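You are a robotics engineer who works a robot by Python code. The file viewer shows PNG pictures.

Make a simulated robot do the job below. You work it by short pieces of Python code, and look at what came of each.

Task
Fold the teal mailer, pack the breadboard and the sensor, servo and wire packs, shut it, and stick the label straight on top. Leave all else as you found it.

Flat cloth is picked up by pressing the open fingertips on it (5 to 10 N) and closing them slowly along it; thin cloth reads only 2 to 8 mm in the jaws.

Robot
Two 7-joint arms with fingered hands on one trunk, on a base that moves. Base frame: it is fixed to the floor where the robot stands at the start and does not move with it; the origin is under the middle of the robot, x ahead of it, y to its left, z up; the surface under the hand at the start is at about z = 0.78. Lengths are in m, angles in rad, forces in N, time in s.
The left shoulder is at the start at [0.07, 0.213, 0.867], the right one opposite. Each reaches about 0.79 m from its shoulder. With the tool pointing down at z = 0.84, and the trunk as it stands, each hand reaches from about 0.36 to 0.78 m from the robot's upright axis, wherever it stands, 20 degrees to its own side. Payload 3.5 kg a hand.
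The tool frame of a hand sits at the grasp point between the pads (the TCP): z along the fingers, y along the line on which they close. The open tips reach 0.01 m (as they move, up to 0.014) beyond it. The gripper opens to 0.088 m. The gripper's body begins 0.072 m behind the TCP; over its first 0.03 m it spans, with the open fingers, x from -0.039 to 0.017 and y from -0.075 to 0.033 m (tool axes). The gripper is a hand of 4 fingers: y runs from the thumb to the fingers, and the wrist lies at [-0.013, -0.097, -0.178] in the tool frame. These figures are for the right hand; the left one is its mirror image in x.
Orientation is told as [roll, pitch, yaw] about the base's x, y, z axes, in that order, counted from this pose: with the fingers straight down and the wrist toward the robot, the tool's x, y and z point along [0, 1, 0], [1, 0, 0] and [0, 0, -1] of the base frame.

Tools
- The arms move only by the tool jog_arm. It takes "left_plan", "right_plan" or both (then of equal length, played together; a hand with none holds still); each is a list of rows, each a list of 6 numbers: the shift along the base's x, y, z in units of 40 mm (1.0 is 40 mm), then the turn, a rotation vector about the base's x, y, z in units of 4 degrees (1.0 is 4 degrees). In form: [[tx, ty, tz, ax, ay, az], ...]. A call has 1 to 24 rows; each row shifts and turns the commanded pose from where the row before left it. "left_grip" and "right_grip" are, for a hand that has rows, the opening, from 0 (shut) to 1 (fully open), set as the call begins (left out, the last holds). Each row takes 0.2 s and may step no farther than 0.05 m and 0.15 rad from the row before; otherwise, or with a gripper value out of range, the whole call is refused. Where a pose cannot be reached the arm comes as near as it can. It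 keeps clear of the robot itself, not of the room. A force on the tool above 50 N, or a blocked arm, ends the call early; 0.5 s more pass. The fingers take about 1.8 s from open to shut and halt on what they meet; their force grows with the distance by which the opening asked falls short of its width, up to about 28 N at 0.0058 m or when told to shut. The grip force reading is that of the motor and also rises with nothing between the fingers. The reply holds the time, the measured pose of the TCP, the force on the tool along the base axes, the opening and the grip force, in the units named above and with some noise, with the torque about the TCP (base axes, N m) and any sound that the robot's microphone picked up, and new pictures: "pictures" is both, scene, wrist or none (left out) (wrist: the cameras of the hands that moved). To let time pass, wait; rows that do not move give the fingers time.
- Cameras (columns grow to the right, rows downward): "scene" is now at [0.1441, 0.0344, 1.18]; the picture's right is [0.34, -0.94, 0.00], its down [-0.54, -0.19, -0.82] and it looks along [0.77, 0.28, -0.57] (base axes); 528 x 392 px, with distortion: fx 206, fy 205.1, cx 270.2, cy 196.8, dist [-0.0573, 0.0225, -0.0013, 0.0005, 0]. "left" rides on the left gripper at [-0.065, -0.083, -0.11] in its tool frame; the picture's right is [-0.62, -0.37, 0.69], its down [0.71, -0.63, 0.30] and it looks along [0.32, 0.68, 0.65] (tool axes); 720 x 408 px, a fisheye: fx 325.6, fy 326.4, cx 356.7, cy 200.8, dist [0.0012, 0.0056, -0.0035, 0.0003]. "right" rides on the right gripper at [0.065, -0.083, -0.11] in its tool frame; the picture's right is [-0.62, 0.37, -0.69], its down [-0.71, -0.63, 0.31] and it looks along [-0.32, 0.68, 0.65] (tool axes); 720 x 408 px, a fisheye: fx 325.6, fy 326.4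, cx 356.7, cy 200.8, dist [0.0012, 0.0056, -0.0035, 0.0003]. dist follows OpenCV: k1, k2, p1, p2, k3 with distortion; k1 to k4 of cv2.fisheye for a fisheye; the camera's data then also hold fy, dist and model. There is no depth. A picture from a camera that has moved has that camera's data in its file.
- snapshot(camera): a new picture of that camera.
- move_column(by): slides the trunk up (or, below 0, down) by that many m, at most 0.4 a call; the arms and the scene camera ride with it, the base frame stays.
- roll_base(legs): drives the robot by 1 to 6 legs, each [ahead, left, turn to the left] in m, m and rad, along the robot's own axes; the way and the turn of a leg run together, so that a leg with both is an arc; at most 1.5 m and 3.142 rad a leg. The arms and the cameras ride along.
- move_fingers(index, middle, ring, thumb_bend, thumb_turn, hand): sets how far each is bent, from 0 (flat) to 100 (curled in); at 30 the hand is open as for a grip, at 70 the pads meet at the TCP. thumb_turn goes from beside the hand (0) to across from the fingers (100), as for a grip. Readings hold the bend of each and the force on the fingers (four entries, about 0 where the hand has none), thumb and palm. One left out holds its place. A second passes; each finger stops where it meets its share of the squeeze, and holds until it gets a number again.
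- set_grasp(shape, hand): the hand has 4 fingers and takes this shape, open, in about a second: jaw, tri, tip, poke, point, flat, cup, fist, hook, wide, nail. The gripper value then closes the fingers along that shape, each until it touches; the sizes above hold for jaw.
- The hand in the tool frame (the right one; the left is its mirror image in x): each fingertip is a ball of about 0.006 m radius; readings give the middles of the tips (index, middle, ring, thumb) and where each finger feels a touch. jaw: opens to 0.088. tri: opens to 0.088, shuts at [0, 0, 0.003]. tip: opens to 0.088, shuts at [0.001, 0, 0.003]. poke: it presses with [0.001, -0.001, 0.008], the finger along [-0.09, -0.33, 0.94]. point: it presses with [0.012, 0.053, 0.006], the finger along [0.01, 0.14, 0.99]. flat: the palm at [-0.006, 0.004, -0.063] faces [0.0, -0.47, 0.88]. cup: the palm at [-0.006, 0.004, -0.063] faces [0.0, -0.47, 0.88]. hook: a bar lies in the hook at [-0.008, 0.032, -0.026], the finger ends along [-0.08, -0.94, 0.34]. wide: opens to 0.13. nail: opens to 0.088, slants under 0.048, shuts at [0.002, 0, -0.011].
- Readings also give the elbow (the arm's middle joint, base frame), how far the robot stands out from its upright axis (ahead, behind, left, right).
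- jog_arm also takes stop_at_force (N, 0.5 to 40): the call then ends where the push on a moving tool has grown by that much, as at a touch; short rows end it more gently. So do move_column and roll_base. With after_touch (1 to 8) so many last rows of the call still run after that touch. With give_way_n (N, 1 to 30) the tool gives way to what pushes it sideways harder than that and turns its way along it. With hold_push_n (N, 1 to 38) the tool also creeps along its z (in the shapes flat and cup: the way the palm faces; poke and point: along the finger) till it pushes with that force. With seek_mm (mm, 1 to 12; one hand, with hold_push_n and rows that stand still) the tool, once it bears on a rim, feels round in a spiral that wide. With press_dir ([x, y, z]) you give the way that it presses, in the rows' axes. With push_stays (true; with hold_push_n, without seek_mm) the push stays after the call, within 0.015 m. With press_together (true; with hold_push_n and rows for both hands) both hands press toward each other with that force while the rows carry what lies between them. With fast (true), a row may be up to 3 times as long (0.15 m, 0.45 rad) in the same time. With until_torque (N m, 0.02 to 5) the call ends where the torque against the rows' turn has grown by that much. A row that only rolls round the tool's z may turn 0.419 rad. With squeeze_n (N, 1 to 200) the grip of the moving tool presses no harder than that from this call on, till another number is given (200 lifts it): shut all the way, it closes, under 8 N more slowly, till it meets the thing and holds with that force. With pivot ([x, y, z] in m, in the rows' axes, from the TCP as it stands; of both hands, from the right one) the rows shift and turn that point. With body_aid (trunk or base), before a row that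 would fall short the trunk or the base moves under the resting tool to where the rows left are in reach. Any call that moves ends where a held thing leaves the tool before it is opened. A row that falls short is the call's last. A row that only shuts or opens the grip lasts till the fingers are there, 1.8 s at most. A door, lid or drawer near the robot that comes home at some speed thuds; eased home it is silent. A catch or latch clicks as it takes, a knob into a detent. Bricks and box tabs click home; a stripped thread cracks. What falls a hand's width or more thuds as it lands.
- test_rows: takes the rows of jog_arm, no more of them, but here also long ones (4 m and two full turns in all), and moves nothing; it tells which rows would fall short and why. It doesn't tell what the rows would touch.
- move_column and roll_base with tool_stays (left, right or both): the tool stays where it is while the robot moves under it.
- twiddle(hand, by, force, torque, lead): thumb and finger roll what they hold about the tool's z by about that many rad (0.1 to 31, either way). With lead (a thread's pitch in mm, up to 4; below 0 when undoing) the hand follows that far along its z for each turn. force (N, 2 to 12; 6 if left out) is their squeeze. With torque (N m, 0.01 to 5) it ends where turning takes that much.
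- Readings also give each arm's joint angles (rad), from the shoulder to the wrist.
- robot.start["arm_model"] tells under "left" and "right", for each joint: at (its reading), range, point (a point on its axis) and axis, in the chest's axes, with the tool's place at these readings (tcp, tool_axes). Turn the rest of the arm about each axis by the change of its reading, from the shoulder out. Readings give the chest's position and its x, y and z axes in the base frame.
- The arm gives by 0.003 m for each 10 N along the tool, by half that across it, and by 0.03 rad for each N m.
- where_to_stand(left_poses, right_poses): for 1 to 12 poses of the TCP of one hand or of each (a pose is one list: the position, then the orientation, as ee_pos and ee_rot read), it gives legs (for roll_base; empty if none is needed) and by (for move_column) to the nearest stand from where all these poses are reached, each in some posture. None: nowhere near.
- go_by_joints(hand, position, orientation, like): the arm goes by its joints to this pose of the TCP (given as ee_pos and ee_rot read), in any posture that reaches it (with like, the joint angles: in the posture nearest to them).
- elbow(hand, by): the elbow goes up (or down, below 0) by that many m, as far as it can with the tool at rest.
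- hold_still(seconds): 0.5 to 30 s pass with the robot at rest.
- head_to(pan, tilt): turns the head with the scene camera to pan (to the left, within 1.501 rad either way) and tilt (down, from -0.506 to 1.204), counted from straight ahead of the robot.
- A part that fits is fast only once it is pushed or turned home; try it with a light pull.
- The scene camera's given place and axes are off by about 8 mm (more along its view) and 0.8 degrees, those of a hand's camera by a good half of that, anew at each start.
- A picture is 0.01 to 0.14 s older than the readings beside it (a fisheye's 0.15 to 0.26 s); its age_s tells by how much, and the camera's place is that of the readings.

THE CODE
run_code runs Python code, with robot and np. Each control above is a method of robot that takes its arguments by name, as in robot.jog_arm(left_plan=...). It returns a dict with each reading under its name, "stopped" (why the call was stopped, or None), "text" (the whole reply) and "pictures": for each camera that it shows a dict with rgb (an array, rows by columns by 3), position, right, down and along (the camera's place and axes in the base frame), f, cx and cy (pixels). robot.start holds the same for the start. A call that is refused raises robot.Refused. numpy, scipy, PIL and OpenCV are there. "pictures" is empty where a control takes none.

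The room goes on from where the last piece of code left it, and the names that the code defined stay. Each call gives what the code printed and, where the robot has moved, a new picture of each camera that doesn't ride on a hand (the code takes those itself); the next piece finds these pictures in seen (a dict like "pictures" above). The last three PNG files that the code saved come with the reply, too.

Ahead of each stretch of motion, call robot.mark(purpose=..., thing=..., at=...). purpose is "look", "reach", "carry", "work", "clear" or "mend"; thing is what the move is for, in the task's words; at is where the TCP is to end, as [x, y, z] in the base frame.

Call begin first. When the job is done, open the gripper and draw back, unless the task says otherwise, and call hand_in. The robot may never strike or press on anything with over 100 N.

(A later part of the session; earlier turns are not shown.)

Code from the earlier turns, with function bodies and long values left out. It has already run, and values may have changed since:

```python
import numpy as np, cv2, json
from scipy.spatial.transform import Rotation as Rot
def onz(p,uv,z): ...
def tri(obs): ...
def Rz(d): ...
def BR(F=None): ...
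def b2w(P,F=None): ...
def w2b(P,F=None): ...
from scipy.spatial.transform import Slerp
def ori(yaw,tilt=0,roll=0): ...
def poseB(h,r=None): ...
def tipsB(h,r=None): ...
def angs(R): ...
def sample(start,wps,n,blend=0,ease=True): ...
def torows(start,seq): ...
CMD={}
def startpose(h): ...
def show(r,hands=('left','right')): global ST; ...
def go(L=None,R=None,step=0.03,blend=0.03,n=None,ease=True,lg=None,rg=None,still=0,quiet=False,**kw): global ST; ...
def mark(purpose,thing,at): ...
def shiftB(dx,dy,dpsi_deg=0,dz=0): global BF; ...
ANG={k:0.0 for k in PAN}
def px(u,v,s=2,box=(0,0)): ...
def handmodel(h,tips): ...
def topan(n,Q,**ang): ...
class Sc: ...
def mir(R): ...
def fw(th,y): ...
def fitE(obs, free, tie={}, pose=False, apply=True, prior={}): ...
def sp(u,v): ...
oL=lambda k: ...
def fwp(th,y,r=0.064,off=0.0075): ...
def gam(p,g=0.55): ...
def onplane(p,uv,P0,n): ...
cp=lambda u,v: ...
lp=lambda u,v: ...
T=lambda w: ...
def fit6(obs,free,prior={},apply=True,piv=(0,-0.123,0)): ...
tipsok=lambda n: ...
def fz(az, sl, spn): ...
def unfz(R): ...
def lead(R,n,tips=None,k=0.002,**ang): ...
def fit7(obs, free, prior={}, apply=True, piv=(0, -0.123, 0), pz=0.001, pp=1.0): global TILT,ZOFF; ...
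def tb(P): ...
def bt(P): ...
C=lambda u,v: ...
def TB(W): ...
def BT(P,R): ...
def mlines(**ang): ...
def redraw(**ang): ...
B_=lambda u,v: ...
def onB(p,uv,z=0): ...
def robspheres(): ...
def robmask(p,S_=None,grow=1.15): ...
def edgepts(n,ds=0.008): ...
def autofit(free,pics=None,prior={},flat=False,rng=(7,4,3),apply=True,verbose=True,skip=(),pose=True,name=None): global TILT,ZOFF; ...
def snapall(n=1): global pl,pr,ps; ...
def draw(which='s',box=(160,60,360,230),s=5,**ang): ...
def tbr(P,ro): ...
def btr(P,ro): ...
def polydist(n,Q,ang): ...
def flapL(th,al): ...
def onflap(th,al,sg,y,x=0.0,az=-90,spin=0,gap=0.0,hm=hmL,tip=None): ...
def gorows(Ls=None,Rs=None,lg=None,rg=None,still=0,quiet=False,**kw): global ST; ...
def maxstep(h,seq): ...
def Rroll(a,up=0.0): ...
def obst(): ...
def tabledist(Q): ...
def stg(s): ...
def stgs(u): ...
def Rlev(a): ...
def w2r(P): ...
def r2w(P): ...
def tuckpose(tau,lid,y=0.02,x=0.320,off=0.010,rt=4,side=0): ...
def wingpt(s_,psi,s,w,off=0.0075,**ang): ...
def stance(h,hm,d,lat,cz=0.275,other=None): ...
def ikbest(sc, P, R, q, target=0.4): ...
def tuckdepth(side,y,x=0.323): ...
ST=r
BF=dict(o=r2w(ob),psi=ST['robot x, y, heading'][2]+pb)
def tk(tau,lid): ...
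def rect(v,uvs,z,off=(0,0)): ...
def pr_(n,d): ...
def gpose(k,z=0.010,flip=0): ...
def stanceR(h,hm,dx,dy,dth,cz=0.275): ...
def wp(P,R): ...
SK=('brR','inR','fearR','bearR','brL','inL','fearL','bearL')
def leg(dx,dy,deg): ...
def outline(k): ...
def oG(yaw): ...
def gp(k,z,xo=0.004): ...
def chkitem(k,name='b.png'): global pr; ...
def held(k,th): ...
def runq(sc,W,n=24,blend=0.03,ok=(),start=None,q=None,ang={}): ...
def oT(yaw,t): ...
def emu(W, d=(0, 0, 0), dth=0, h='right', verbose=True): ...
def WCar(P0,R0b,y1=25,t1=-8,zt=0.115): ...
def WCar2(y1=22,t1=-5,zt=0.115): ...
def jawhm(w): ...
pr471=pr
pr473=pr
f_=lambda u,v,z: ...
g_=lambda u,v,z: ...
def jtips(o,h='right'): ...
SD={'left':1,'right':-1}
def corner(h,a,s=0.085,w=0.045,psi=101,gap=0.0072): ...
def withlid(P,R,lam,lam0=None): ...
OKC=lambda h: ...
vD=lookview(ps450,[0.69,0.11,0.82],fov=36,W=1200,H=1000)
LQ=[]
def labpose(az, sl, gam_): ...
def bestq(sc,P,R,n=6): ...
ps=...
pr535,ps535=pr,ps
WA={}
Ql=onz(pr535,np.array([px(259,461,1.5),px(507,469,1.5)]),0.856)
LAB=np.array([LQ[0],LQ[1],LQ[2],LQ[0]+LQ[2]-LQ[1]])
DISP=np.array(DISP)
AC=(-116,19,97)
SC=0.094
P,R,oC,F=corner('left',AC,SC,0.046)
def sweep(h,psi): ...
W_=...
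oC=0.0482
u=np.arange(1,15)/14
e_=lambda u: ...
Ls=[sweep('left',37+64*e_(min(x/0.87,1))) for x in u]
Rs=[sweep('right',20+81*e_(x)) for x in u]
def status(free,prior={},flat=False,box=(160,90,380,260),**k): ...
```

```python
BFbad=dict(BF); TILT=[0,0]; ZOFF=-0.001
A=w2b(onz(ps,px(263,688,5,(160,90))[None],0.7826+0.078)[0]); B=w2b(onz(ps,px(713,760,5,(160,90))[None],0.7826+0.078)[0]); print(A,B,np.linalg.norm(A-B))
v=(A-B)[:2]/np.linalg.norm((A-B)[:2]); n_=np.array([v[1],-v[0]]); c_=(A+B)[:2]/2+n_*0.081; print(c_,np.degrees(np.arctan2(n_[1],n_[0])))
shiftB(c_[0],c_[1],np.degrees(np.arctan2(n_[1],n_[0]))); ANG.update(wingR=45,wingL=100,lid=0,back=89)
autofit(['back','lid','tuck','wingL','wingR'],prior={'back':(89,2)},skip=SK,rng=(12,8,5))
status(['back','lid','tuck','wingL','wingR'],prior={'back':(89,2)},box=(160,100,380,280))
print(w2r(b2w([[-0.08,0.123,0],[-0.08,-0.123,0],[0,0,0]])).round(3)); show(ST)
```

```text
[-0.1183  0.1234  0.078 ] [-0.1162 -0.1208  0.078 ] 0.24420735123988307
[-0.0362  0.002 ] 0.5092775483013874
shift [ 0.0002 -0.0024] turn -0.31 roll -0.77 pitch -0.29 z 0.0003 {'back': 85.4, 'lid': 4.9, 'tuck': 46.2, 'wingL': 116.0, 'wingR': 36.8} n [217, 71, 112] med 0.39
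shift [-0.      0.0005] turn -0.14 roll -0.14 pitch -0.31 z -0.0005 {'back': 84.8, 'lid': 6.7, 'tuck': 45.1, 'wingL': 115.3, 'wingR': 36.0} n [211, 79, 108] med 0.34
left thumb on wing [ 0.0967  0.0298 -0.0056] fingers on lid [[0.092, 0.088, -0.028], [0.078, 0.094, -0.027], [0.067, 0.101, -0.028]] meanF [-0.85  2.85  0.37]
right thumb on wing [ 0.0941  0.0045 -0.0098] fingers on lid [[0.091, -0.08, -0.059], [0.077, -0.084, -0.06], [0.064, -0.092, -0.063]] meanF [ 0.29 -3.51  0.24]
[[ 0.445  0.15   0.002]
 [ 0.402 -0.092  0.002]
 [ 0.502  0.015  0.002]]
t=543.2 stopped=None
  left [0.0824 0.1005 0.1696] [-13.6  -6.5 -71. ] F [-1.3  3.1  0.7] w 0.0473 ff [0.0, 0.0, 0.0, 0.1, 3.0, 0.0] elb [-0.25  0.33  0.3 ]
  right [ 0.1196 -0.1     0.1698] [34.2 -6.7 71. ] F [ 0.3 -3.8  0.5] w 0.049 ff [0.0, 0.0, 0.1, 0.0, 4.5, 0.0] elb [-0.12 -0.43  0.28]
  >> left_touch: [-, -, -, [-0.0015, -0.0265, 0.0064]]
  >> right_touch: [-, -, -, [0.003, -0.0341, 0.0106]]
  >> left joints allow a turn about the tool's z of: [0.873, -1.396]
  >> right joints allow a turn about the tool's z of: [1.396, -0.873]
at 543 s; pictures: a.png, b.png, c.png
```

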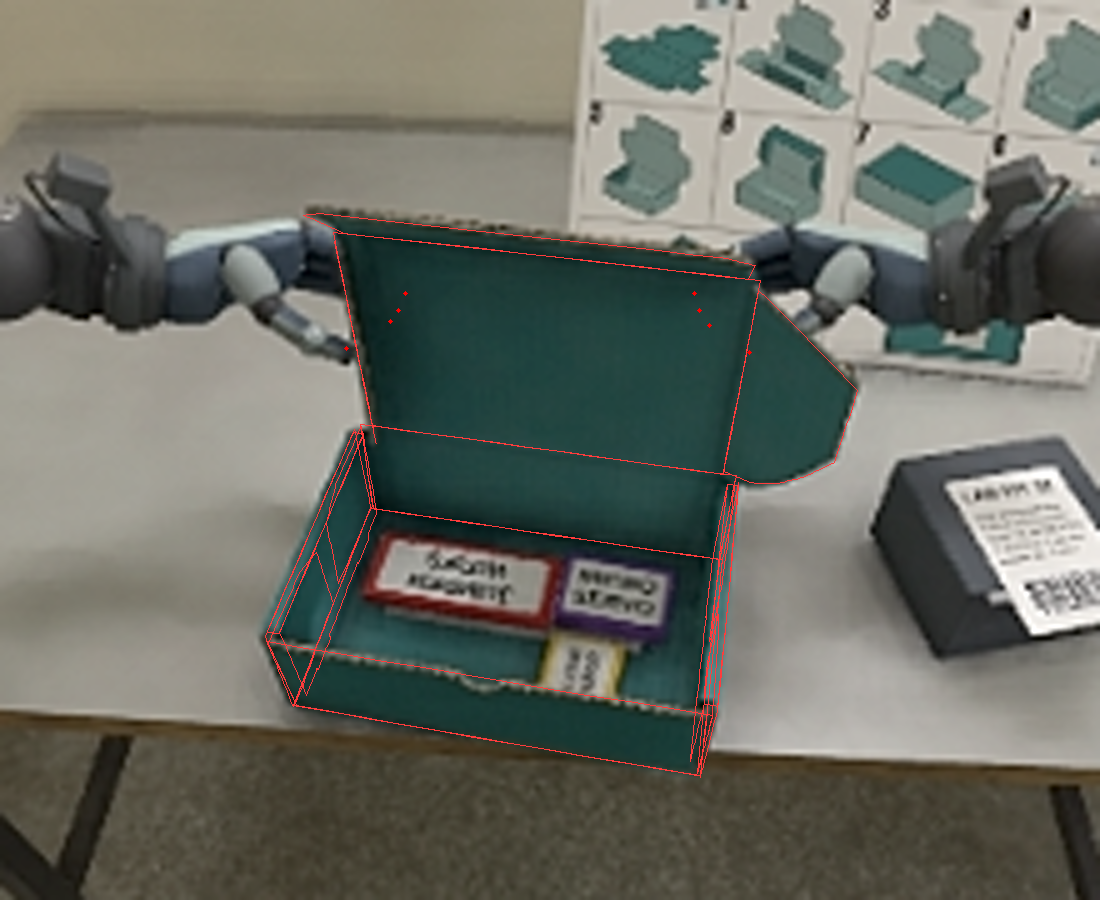

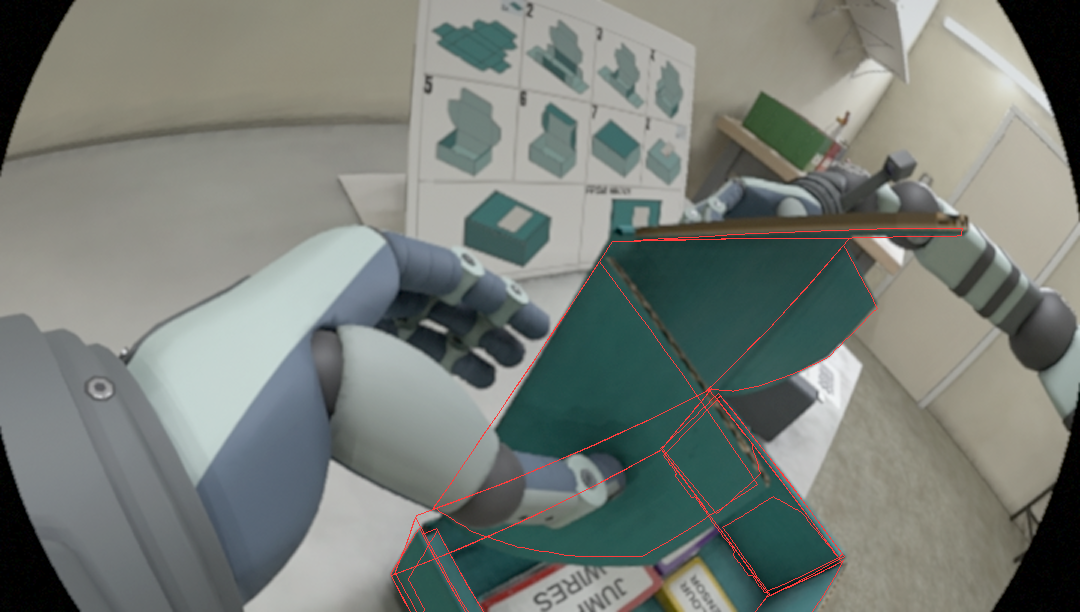

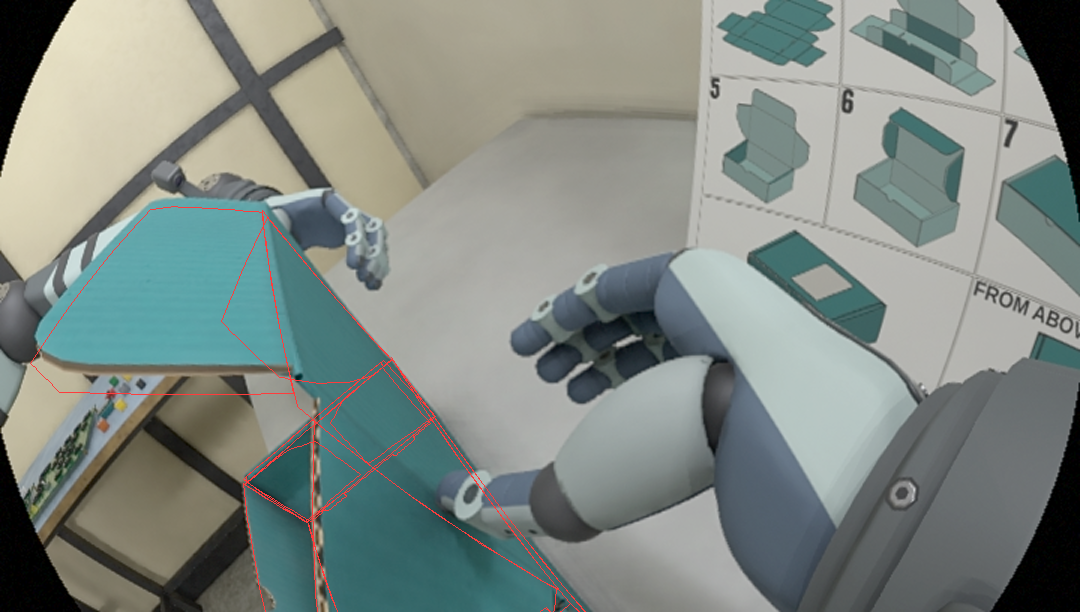

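```python
CMD.clear(); TILT=[0,0]; ZOFF=-0.001
x,y,hd=ST['robot x, y, heading']; BTG=dict(o=r2w([0.535,0.003,0.0016]),psi=hd)
def inB(F,P,R): return w2b(b2w(P,F)),BR().T@BR(F)@R
PL0,RL0=poseB('left'); PR0,RR0=poseB('right'); TLc=np.array(ST['left_fingertips'][3])
d0=PL0+RL0@TLc-wingpt(1,115.3,0.0967,0.030,0.0065)
Lrel=[(wingpt(1,p,0.0967,0.030+0.007*np.radians(115-p),0.0065)+d0-RL0@TLc,RL0) for p in (108,96,80,62,44)]
RF=ori(0,2,-3); PF=np.array([-0.0815,0.0,0.052])
Rm=Slerp([0,1],Rot.from_matrix([RL0,RF]))([0.1,0.55,0.92]).as_matrix()
WL=[(Lrel[-1][0]+[0.0,0.065,0.0],Rm[0]),(np.array([-0.03,0.185,0.16]),Rm[1]),(np.array([-0.078,0.04,0.125]),Rm[2]),(PF+[0,0,0.045],RF),(PF,RF)]
sc=Sc('left',handmodel('left',ST['left_fingertips'])); q=runq(sc,WL,n=24,start=Lrel[-1],ang={'wingL':58},blend=0.025)
keep=dict(ANG); ANG.update(back=88,lid=2); Pp,Rp=inB(BTG,*sweep('right',17)); ANG.update(keep)
WR=[(PR0+[0.02,-0.008,0],RR0),(Pp,Rp)]; print(PR0,Pp)
sc=Sc('right',handmodel('right',ST['right_fingertips'])); q=runq(sc,WR,n=8)
Ls=Lrel+sample(Lrel[-1],WL,19,0.025); Rs=[(PR0,RR0)]*4+sample((PR0,RR0),WR,10,0.01); Rs+=[Rs[-1]]*(len(Ls)-len(Rs))
print(maxstep('left',Ls),maxstep('right',Rs)); print(robot.test_rows(left_plan=torows(startpose('left'),Ls),right_plan=torows(startpose('right'),Rs))['text'])
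```

```text
[(15.8, 'wingL', 'thumbtip')]
jm 0.19 err 0.0 [2.   0.3  1.21 2.27 1.22 0.51 0.22]
[ 0.1196 -0.1     0.1698] [ 0.1661 -0.1463  0.1721]
[(9.2, 'lid', 'thumbtip'), (19.4, 'wingR', 'thumbtip')]
jm 0.96 err 0.0 [ 1.55  0.83  1.49  1.18  0.25 -0.7  -0.4 ]
(np.float64(0.032), np.float64(0.107)) (np.float64(0.009), np.float64(0.044))
every row is in reach
left fingertips at the last pose, as now bent (base frame): [[0.492, 0.38, 0.833], [0.491, 0.394, 0.832], [0.49, 0.408, 0.834], [0.432, 0.379, 0.83]]
right fingertips at the last pose, as now bent (base frame): [[0.748, 0.279, 0.958], [0.75, 0.275, 0.945], [0.753, 0.268, 0.932], [0.694, 0.252, 0.954]]
at 543 s; pictures: scene
```

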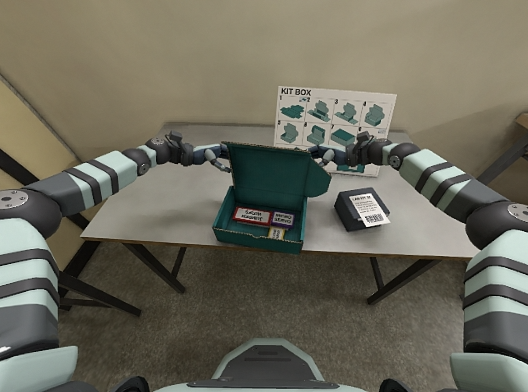

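```python
WL=WL[:-2]+[(PF+[0,0,0.048],RF)]
Ls=Lrel+sample(Lrel[-1],WL,17,0.025); Rs=[(PR0,RR0)]*4+sample((PR0,RR0),WR,10,0.01); Rs+=[Rs[-1]]*(len(Ls)-len(Rs))
mark('mend','teal mailer',PF)
r=gorows(Ls,Rs)
ANG.update(wingL=58,wingR=34,lid=3,back=88)
status(['back','lid','tuck','wingL','wingR'],prior={'back':(88,2)},flat=True,box=(160,100,380,280))
print(poseB('left')[0],w2r(BF['o']),np.degrees(BF['psi']-hd))
```

```text
t=549.0 stopped=None
  left [-0.0821 -0.0007  0.0993] [-0.1  2.2 -2.8] F [0.2 0.1 0.1] w 0.0474 ff [0.0, 0.1, 0.0, 0.1, 0.0, 0.0] elb [-0.29  0.15  0.51]
  right [ 0.1651 -0.1456  0.1724] [19.9 -0.8 71. ] F [1.1 0.4 0.1] w 0.0472 ff [0.1, 0.1, 0.1, 0.0, 0.1, 0.0] elb [-0.14 -0.46  0.26]
  >> left joints allow a turn about the tool's z of: [3.316, -0.873]
  >> right joints allow a turn about the tool's z of: [1.396, -0.873]
shift [-0.0009  0.003 ] turn 0.51 roll -0.18 pitch -0.01 z -0.0001 {'back': 87.9, 'lid': 0.8, 'tuck': 48.0, 'wingL': 63.5, 'wingR': 34.2} n [122, 127, 150] med 0.2
left thumb on wing [0.0149 0.1205 0.1904] fingers on lid [[0.017, -0.009, 0.133], [0.016, 0.006, 0.133], [0.019, 0.019, 0.132]] meanF [0. 0. 0.]
right thumb on wing [ 0.0949 -0.01   -0.0678] fingers on lid [[0.1, -0.137, -0.107], [0.087, -0.141, -0.109], [0.074, -0.148, -0.112]] meanF [0. 0. 0.]
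[-0.0811 -0.003   0.0993] [0.5021 0.0185 0.0016] -9.543556657856405
at 549 s; pictures: scene, a.png, b.png, c.png
```

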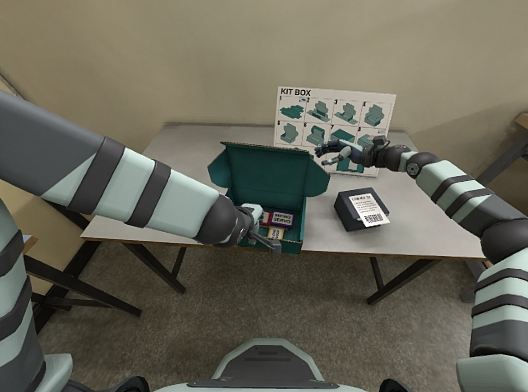

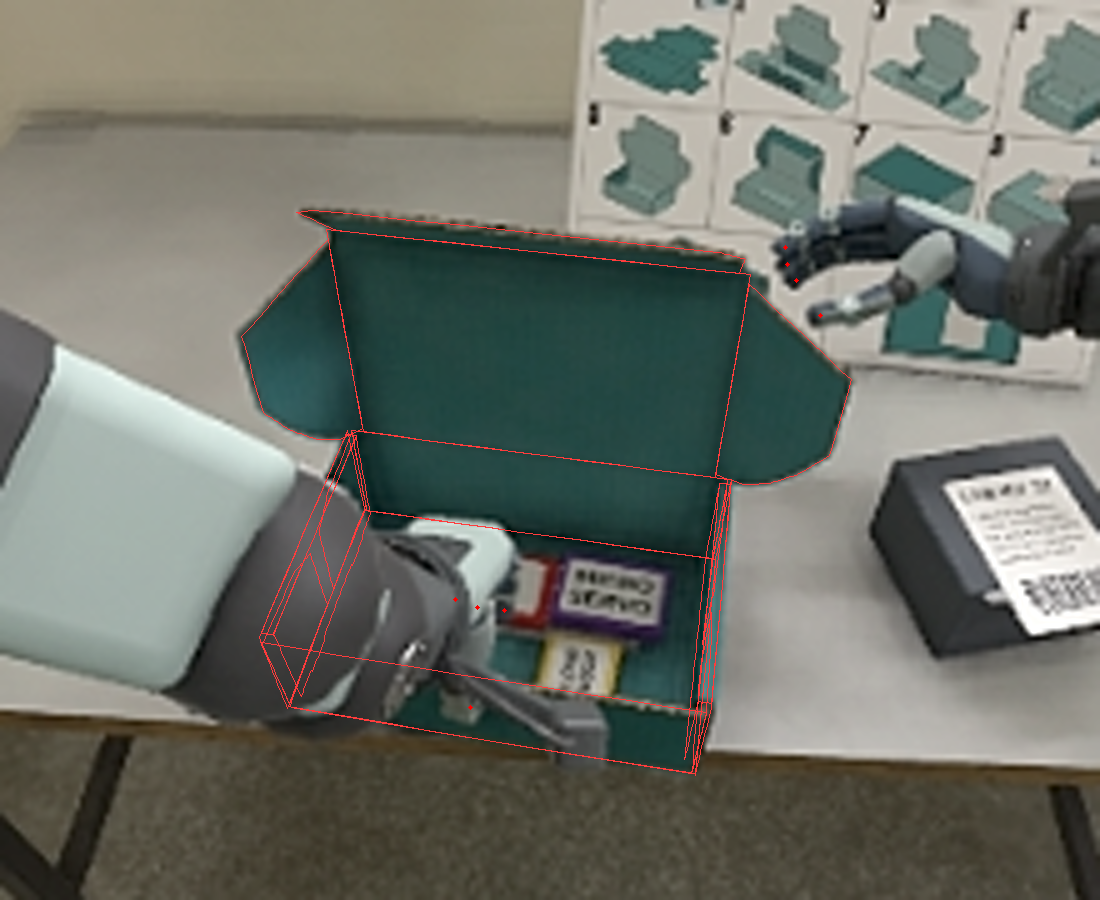

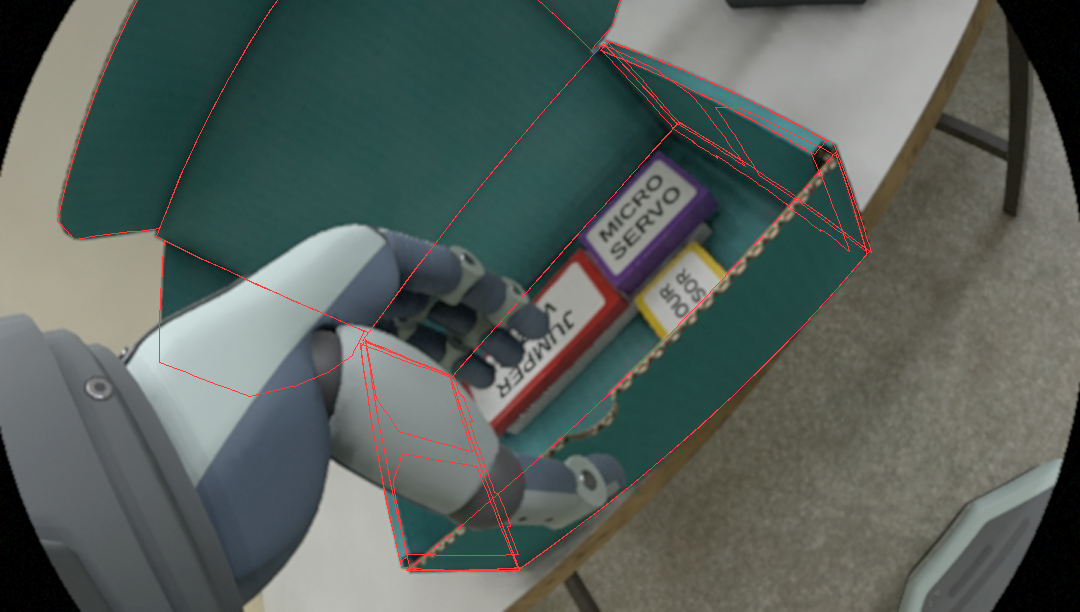

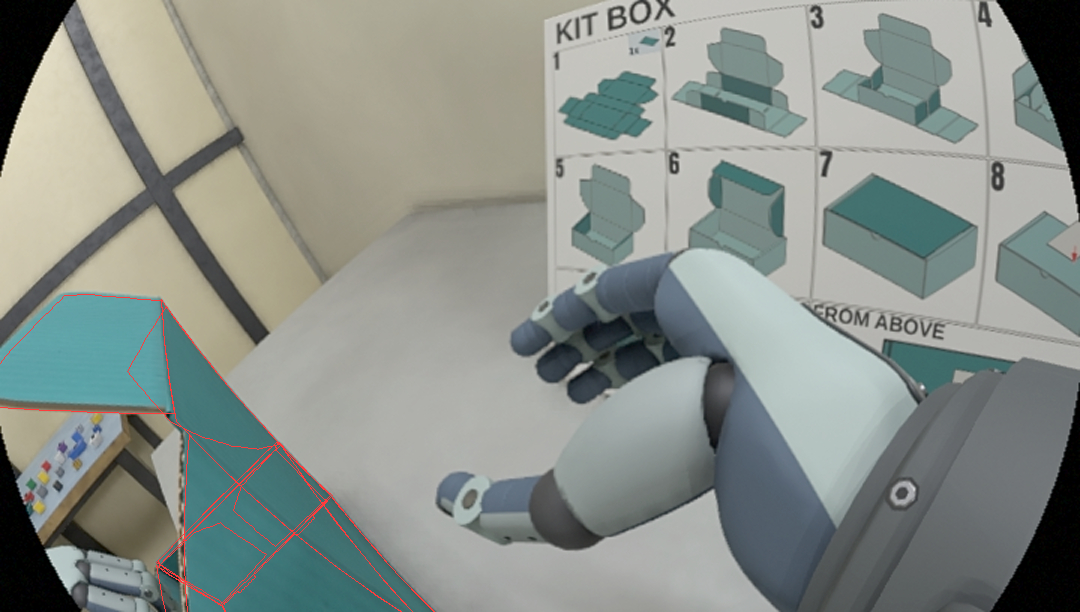

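```python
RF=ori(0,1,-2); PF=np.array([-0.081,-0.001,0.050])
r=go(L=[(PF,RF)],n=4)
r=robot.jog_arm(left_plan=[[0.]*6],left_grip=0.0,squeeze_n=18); show(r,['left'])
```

```text
t=550.4 stopped=None
  left [-0.0811 -0.0019  0.0496] [ 0.   1.1 -2. ] F [ 0.1 -0.3  0.9] w 0.0474 ff [0.1, 0.0, 0.0, 0.0, 0.0, 0.0] elb [-0.25  0.13  0.48]
  >> left joints allow a turn about the tool's z of: [3.316, -0.524]
t=553.1 stopped=None
  left [-0.0815 -0.0009  0.0505] [ 0.1  1.1 -2. ] F [-0.6  0.3  0.1] w 0.0 ff [10.2, 4.9, 0.1, 0.1, 15.2, 0.0] elb [-0.25  0.13  0.48]
  >> left_touch: [[-0.0064, -0.0009, 0.0031], [0.0088, -0.0007, 0.0028], -, [-0.0007, -0.0043, 0.0021]]
  >> left joints allow a turn about the tool's z of: [3.316, -0.524]
at 553 s; pictures: scene
```

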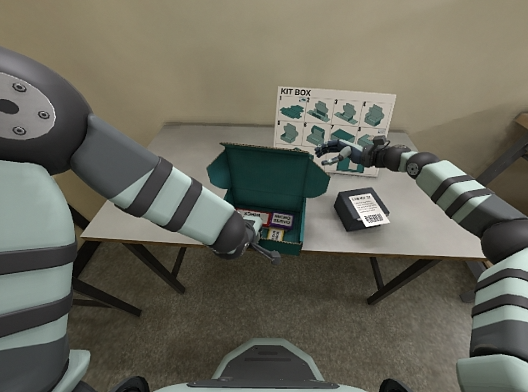

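```python
P0,R0b=startpose('left'); P1,R1=inB(BTG,P0,R0b); print(P0,P1,angs(R1))
r=go(L=[(P1+[0,0,0.0003],Rz(1.0)@R1)],n=8,still=1)
BF=dict(BTG); 
status(['back','lid','tuck','wingL','wingR'],prior={'back':(88,2)},box=(160,90,380,270),rng=(10,5,3))
print(poseB('left')[0],w2r(BF['o']),np.degrees(BF['psi']-hd))
```

```text
[-0.081 -0.001  0.05 ] [-0.0447 -0.0243  0.05  ] [ 9.5  1.  -2. ]
t=555.3 stopped=None
  left [-0.0455 -0.0251  0.0506] [10.5  0.9 -1.7] F [-1.  -0.4  0.8] w 0.0 ff [10.2, 4.8, 1.4, 0.0, 16.7, 0.0] elb [-0.24  0.09  0.47]
  >> left_touch: [[-0.0055, -0.0005, 0.0034], [0.0099, -0.0022, 0.003], [0.0223, -0.002, 0.0001], [-0.0011, -0.0051, 0.0032]]
  >> left joints allow a turn about the tool's z of: [3.491, -0.349]
shift [-0.0052  0.0013] turn 1.96 roll -0.14 pitch -0.10 z -0.0015 {'back': 87.1, 'lid': 1.3, 'tuck': 47.3, 'wingL': 59.7, 'wingR': 33.7} n [72, 110, 130] med 0.18
left thumb on wing [-0.032   0.0864  0.1828] fingers on lid [[-0.033, -0.007, 0.157], [-0.033, 0.008, 0.156], [-0.029, 0.023, 0.157]] meanF [0. 0. 0.]
right thumb on wing [ 0.0948 -0.0527 -0.02  ] fingers on lid [[0.1, -0.157, -0.048], [0.087, -0.161, -0.048], [0.074, -0.169, -0.05]] meanF [0. 0. 0.]
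[-0.0768 -0.0003  0.0506] [0.5298 0.0043 0.0016] 1.9614199376781887
at 555 s; pictures: scene, a.png, b.png, c.png
```

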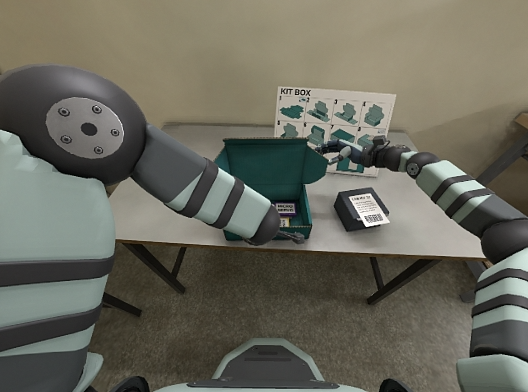

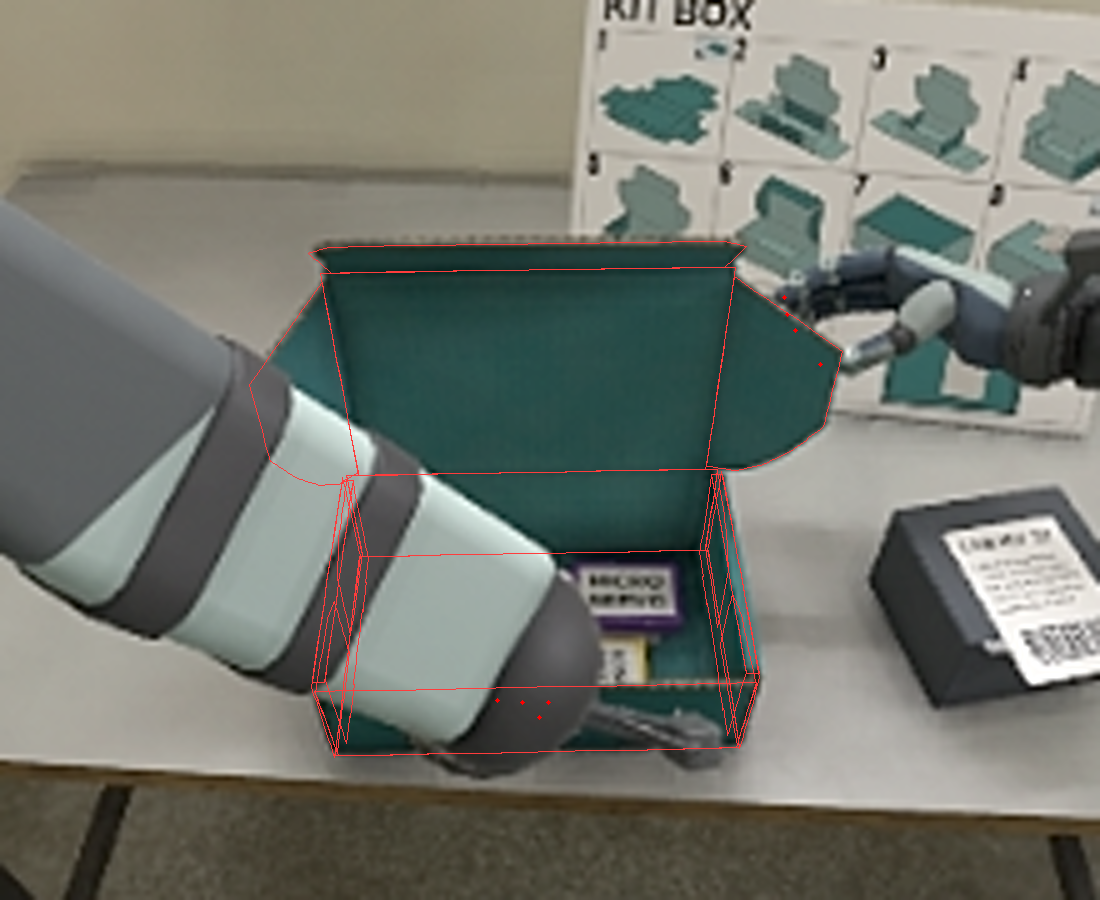

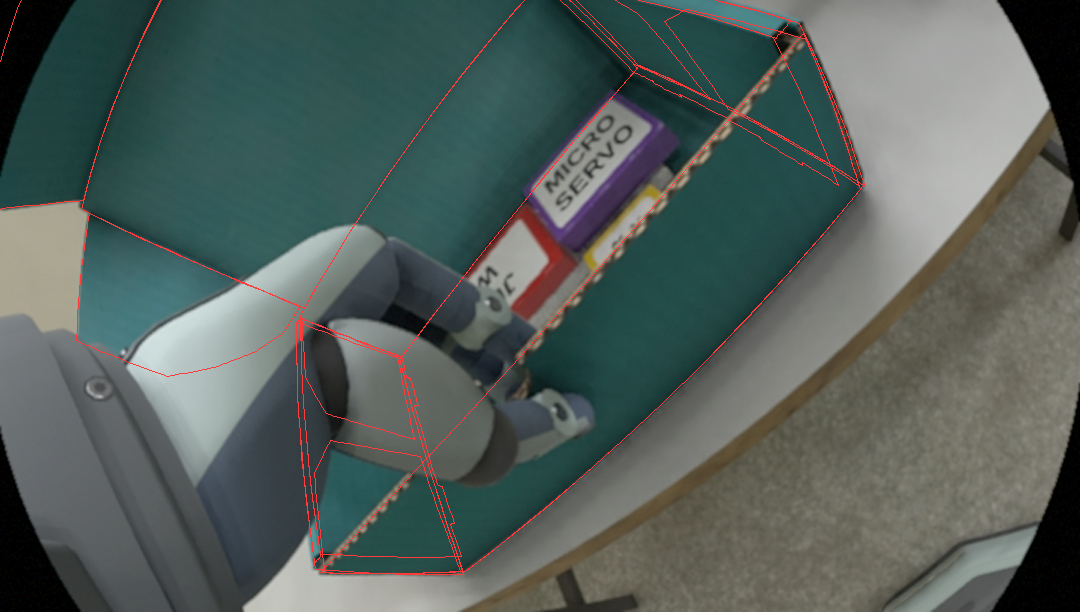

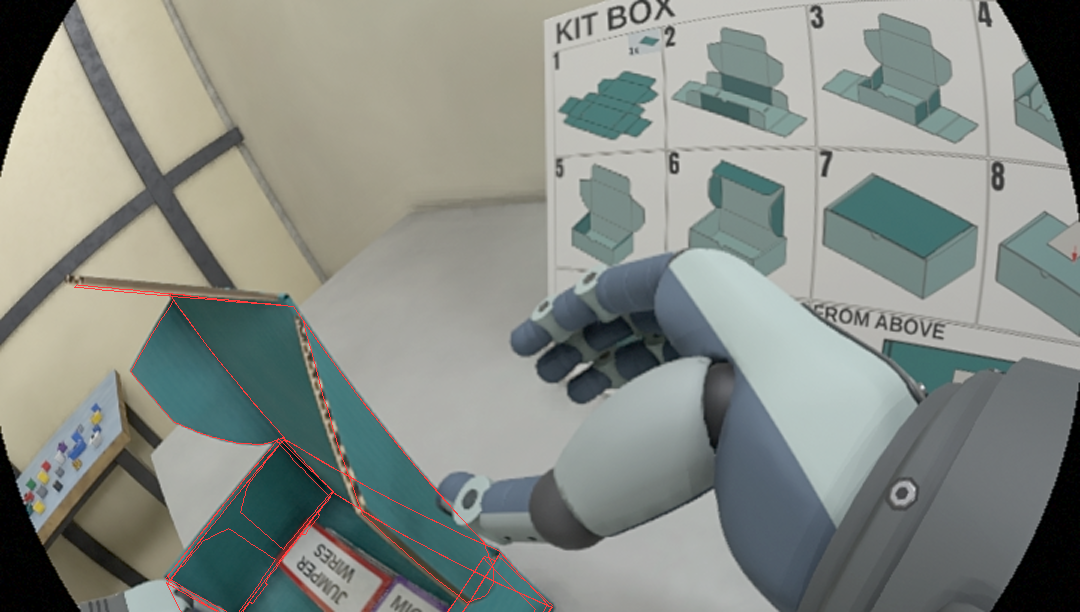

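```python
r=robot.jog_arm(left_plan=[[0.]*6]*4,hold_push_n=15,push_stays=True); CMD.pop('left',None); show(r)
TILT=[0,0]; ZOFF=-0.001
status(['front','back','lid','wingR'],prior={'back':(88,2)},flat=True,box=(160,90,380,270))
oP=0.066
def presweep(psi,h='right'):
    u=np.clip((psi-25)/(85-25),0,1); R=mir(fz(-100-14*u,19,91+6*u)); w=0.058-0.011*np.clip((psi-62)/(116-62),0,1); s=0.094-0.008*np.clip((psi-17)/17,0,1)
    return wingpt(-1,psi,s,w,0.008)-R@jtips(oP,h)[3],R
sc=Sc('right',handmodel('right',jtips(oP))); q=np.array(ST['right_joint angles'])
for psi in (20,35,55,65,75,85,101,116):
    q,e=ikbest(sc,*presweep(psi),q); q,e,mg,D=sc.ev(*presweep(psi),q,{'wingR':max(psi,34)},OKC('right')[:1]); print('  ',psi,round(e,4),mg.min().round(2),sc.worst(D,2))
```

```text
t=556.2 stopped=None
  left [-0.0757  0.0002  0.0488] [-0.9  1.3 -2. ] F [-3.4  1.3 14.4] w 0.0 ff [11.3, 5.5, 1.2, 0.0, 19.2, 0.0] elb [-0.24  0.15  0.47]
  right [ 0.1033 -0.1645  0.173 ] [ 7.9 -0.8 71. ] F [ 0.2 -0.1  1.1] w 0.0472 ff [0.1, 0.1, 0.1, 0.1, 0.0, 0.1] elb [-0.25 -0.41  0.26]
  >> left_touch: [[-0.0062, -0.002, 0.0034], [0.0095, -0.0019, 0.0033], [0.0231, -0.0016, -0.0005], [-0.0012, -0.0044, 0.0017]]
  >> left joints allow a turn about the tool's z of: [3.491, -0.175]
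shift [ 0.0005 -0.0011] turn -0.17 roll -0.02 pitch -0.00 z -0.0018 {'front': 86.4, 'back': 85.8, 'lid': 3.3, 'wingR': 36.1} n [75, 107, 121] med 0.19
left thumb on wing [-0.0321  0.0893  0.1832] fingers on lid [[-0.033, -0.005, 0.159], [-0.033, 0.01, 0.158], [-0.03, 0.024, 0.159]] meanF [-1.52  0.13 10.74]
right thumb on wing [ 0.0962 -0.0513 -0.0193] fingers on lid [[0.101, -0.155, -0.046], [0.088, -0.159, -0.046], [0.075, -0.167, -0.048]] meanF [ 0.04  0.06 -0.2 ]
   20 0.0 1.0 [(21.1, 'wingR', 'thumb'), (50.9, 'lid', 'thumbtip')]
   35 0.0 1.04 [(9.5, 'wingR', 'thumb'), (51.1, 'lid', 'thumbtip')]
   55 0.0 1.06 [(14.3, 'wingR', 'thumb'), (28.5, 'lid', 'idxtip')]
   65 0.0 1.07 [(16.3, 'wingR', 'thumb'), (18.8, 'lid', 'idxtip')]
   75 0.0 1.08 [(14.6, 'lid', 'idxtip'), (16.0, 'wingR', 'midtip')]
   85 0.0 1.05 [(12.4, 'lid', 'idxtip'), (17.6, 'wingR', 'ringtip')]
   101 0.0 1.05 [(14.2, 'lid', 'idxtip'), (17.0, 'wingR', 'thumb')]
   116 0.0 1.03 [(14.9, 'wingR', 'thumb'), (19.1, 'lid', 'idxtip')]
at 556 s; pictures: scene, a.png, b.png, c.png
```

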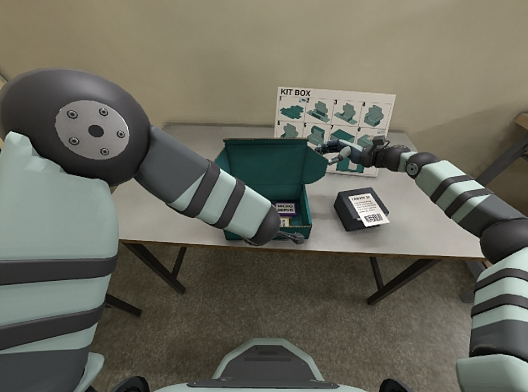

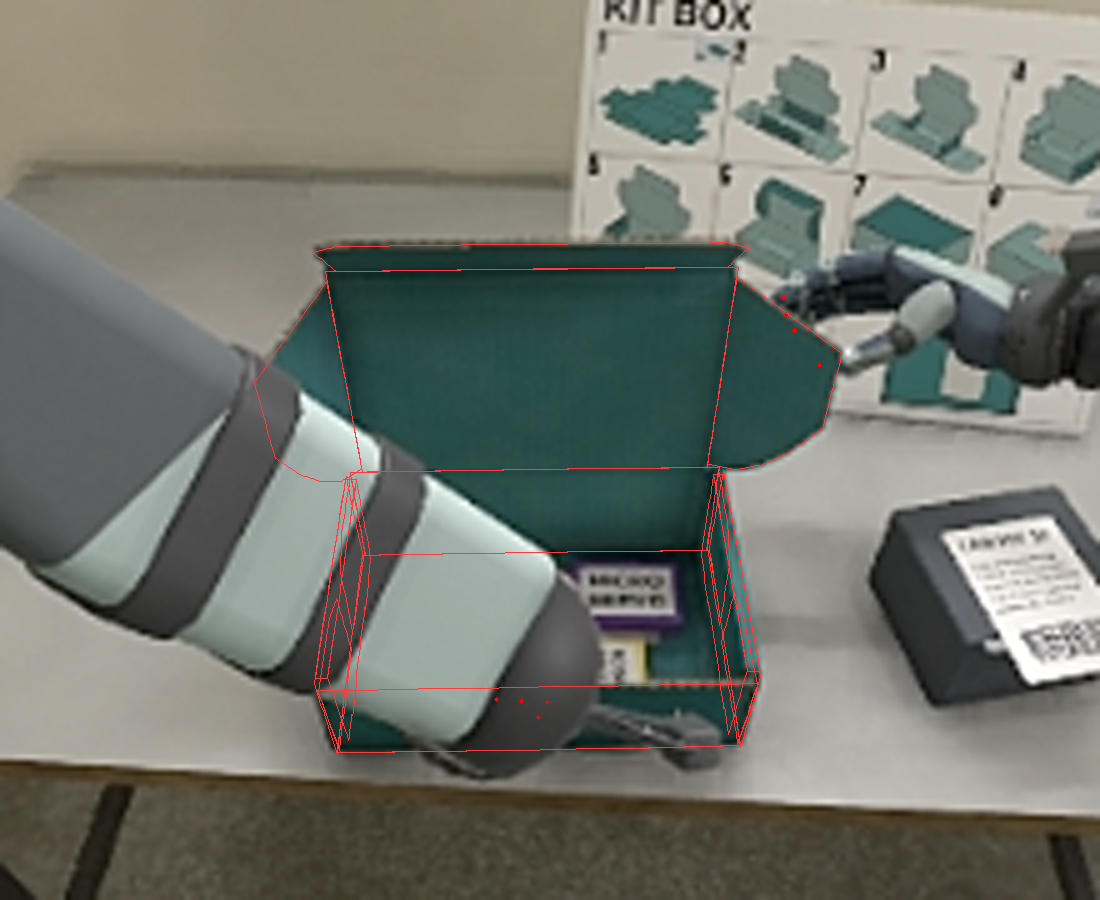

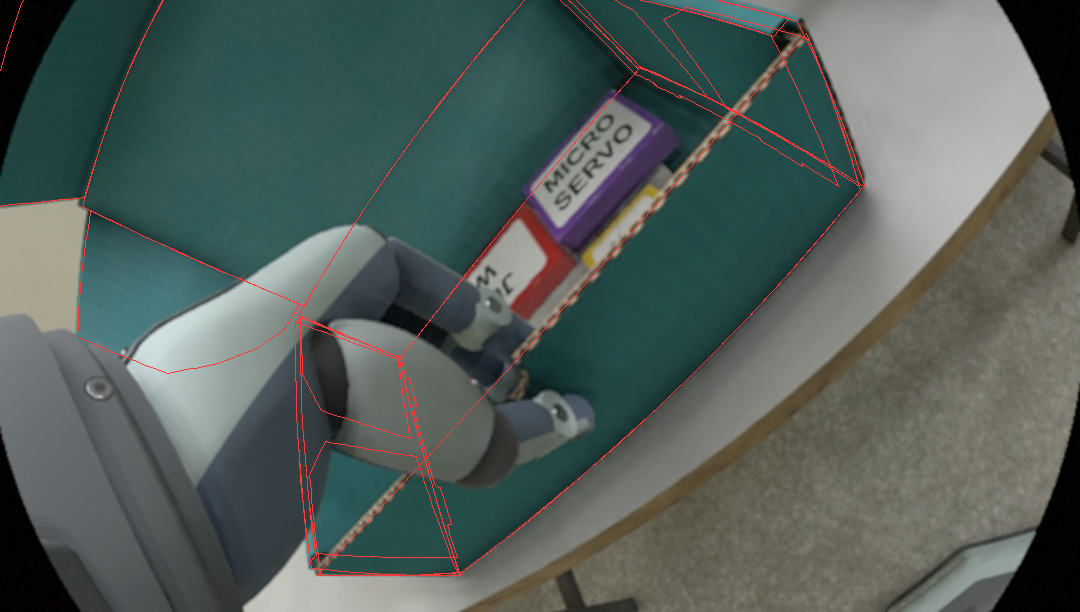

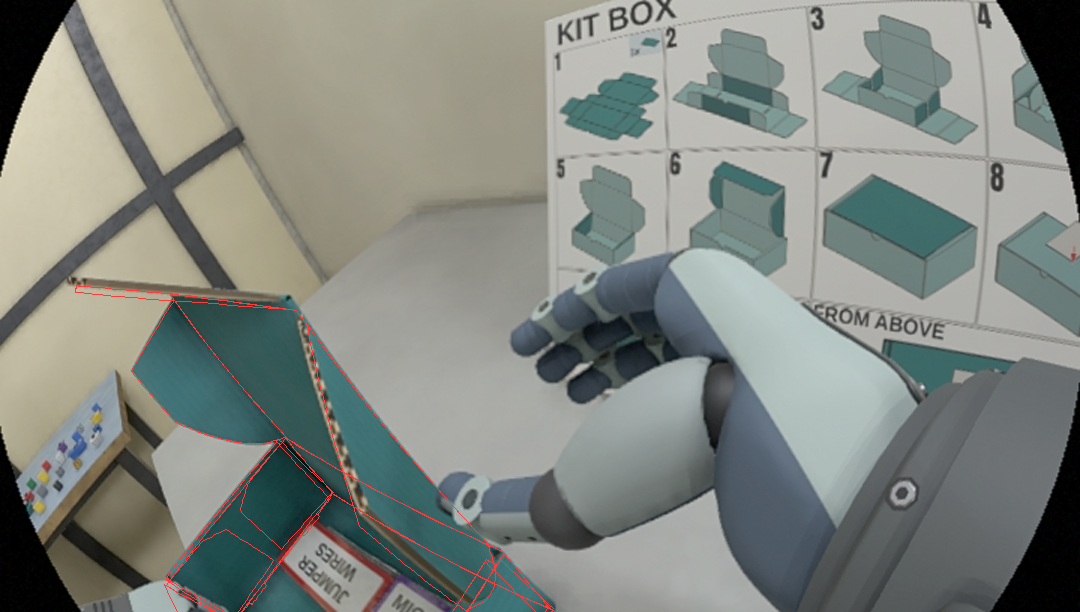

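```python
ANG.update(back=87.3,lid=1.6,front=90,wingR=34); A0=dict(ANG); BF0=dict(BF)
Rs=[presweep(p) for p in (18,22,28,36,44,52,60,68,75,80)]; print(maxstep('right',Rs))
mark('mend','teal mailer right lid wing',presweep(116)[0])
r=gorows(Rs=Rs,rg=0.75,still=2)
ANG['wingR']=75
status(['back','lid','wingR'],prior={'back':(88,2)},flat=True,box=(160,90,380,270),rng=(10,5,3))
```

```text
(np.float64(0.009), np.float64(0.031))
t=559.1 stopped=None
  right [ 0.0707 -0.1183  0.1622] [20.4 -6.  70.9] F [ 1.1 -2.   0.7] w 0.0654 ff [0.0, 0.0, 0.0, 0.0, 1.8, 0.0] elb [-0.24 -0.39  0.27]
  >> left_touch: [[-0.0064, -0.002, 0.0026], [0.0097, -0.0025, 0.0037], [0.0219, -0.0028, -0.0015], [-0.0011, -0.005, 0.001]]
  >> right_touch: [-, -, -, [0.0043, -0.0443, 0.0087]]
  >> right joints allow a turn about the tool's z of: [1.396, -0.873]
shift [0.0004 0.0001] turn 0.17 roll 0.01 pitch 0.01 z -0.0029 {'back': 86.6, 'lid': 5.3, 'wingR': 78.6} n [61, 96, 112] med 0.31
left thumb on wing [-0.0229  0.0898  0.1834] fingers on lid [[-0.024, -0.005, 0.16], [-0.024, 0.01, 0.158], [-0.02, 0.023, 0.159]] meanF [-1.86  1.   14.79]
right thumb on wing [ 0.0929 -0.0513 -0.0074] fingers on lid [[0.086, -0.1, -0.024], [0.072, -0.106, -0.025], [0.059, -0.113, -0.026]] meanF [ 0.63 -1.41 -0.17]
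at 559 s; pictures: scene, a.png, b.png, c.png
```

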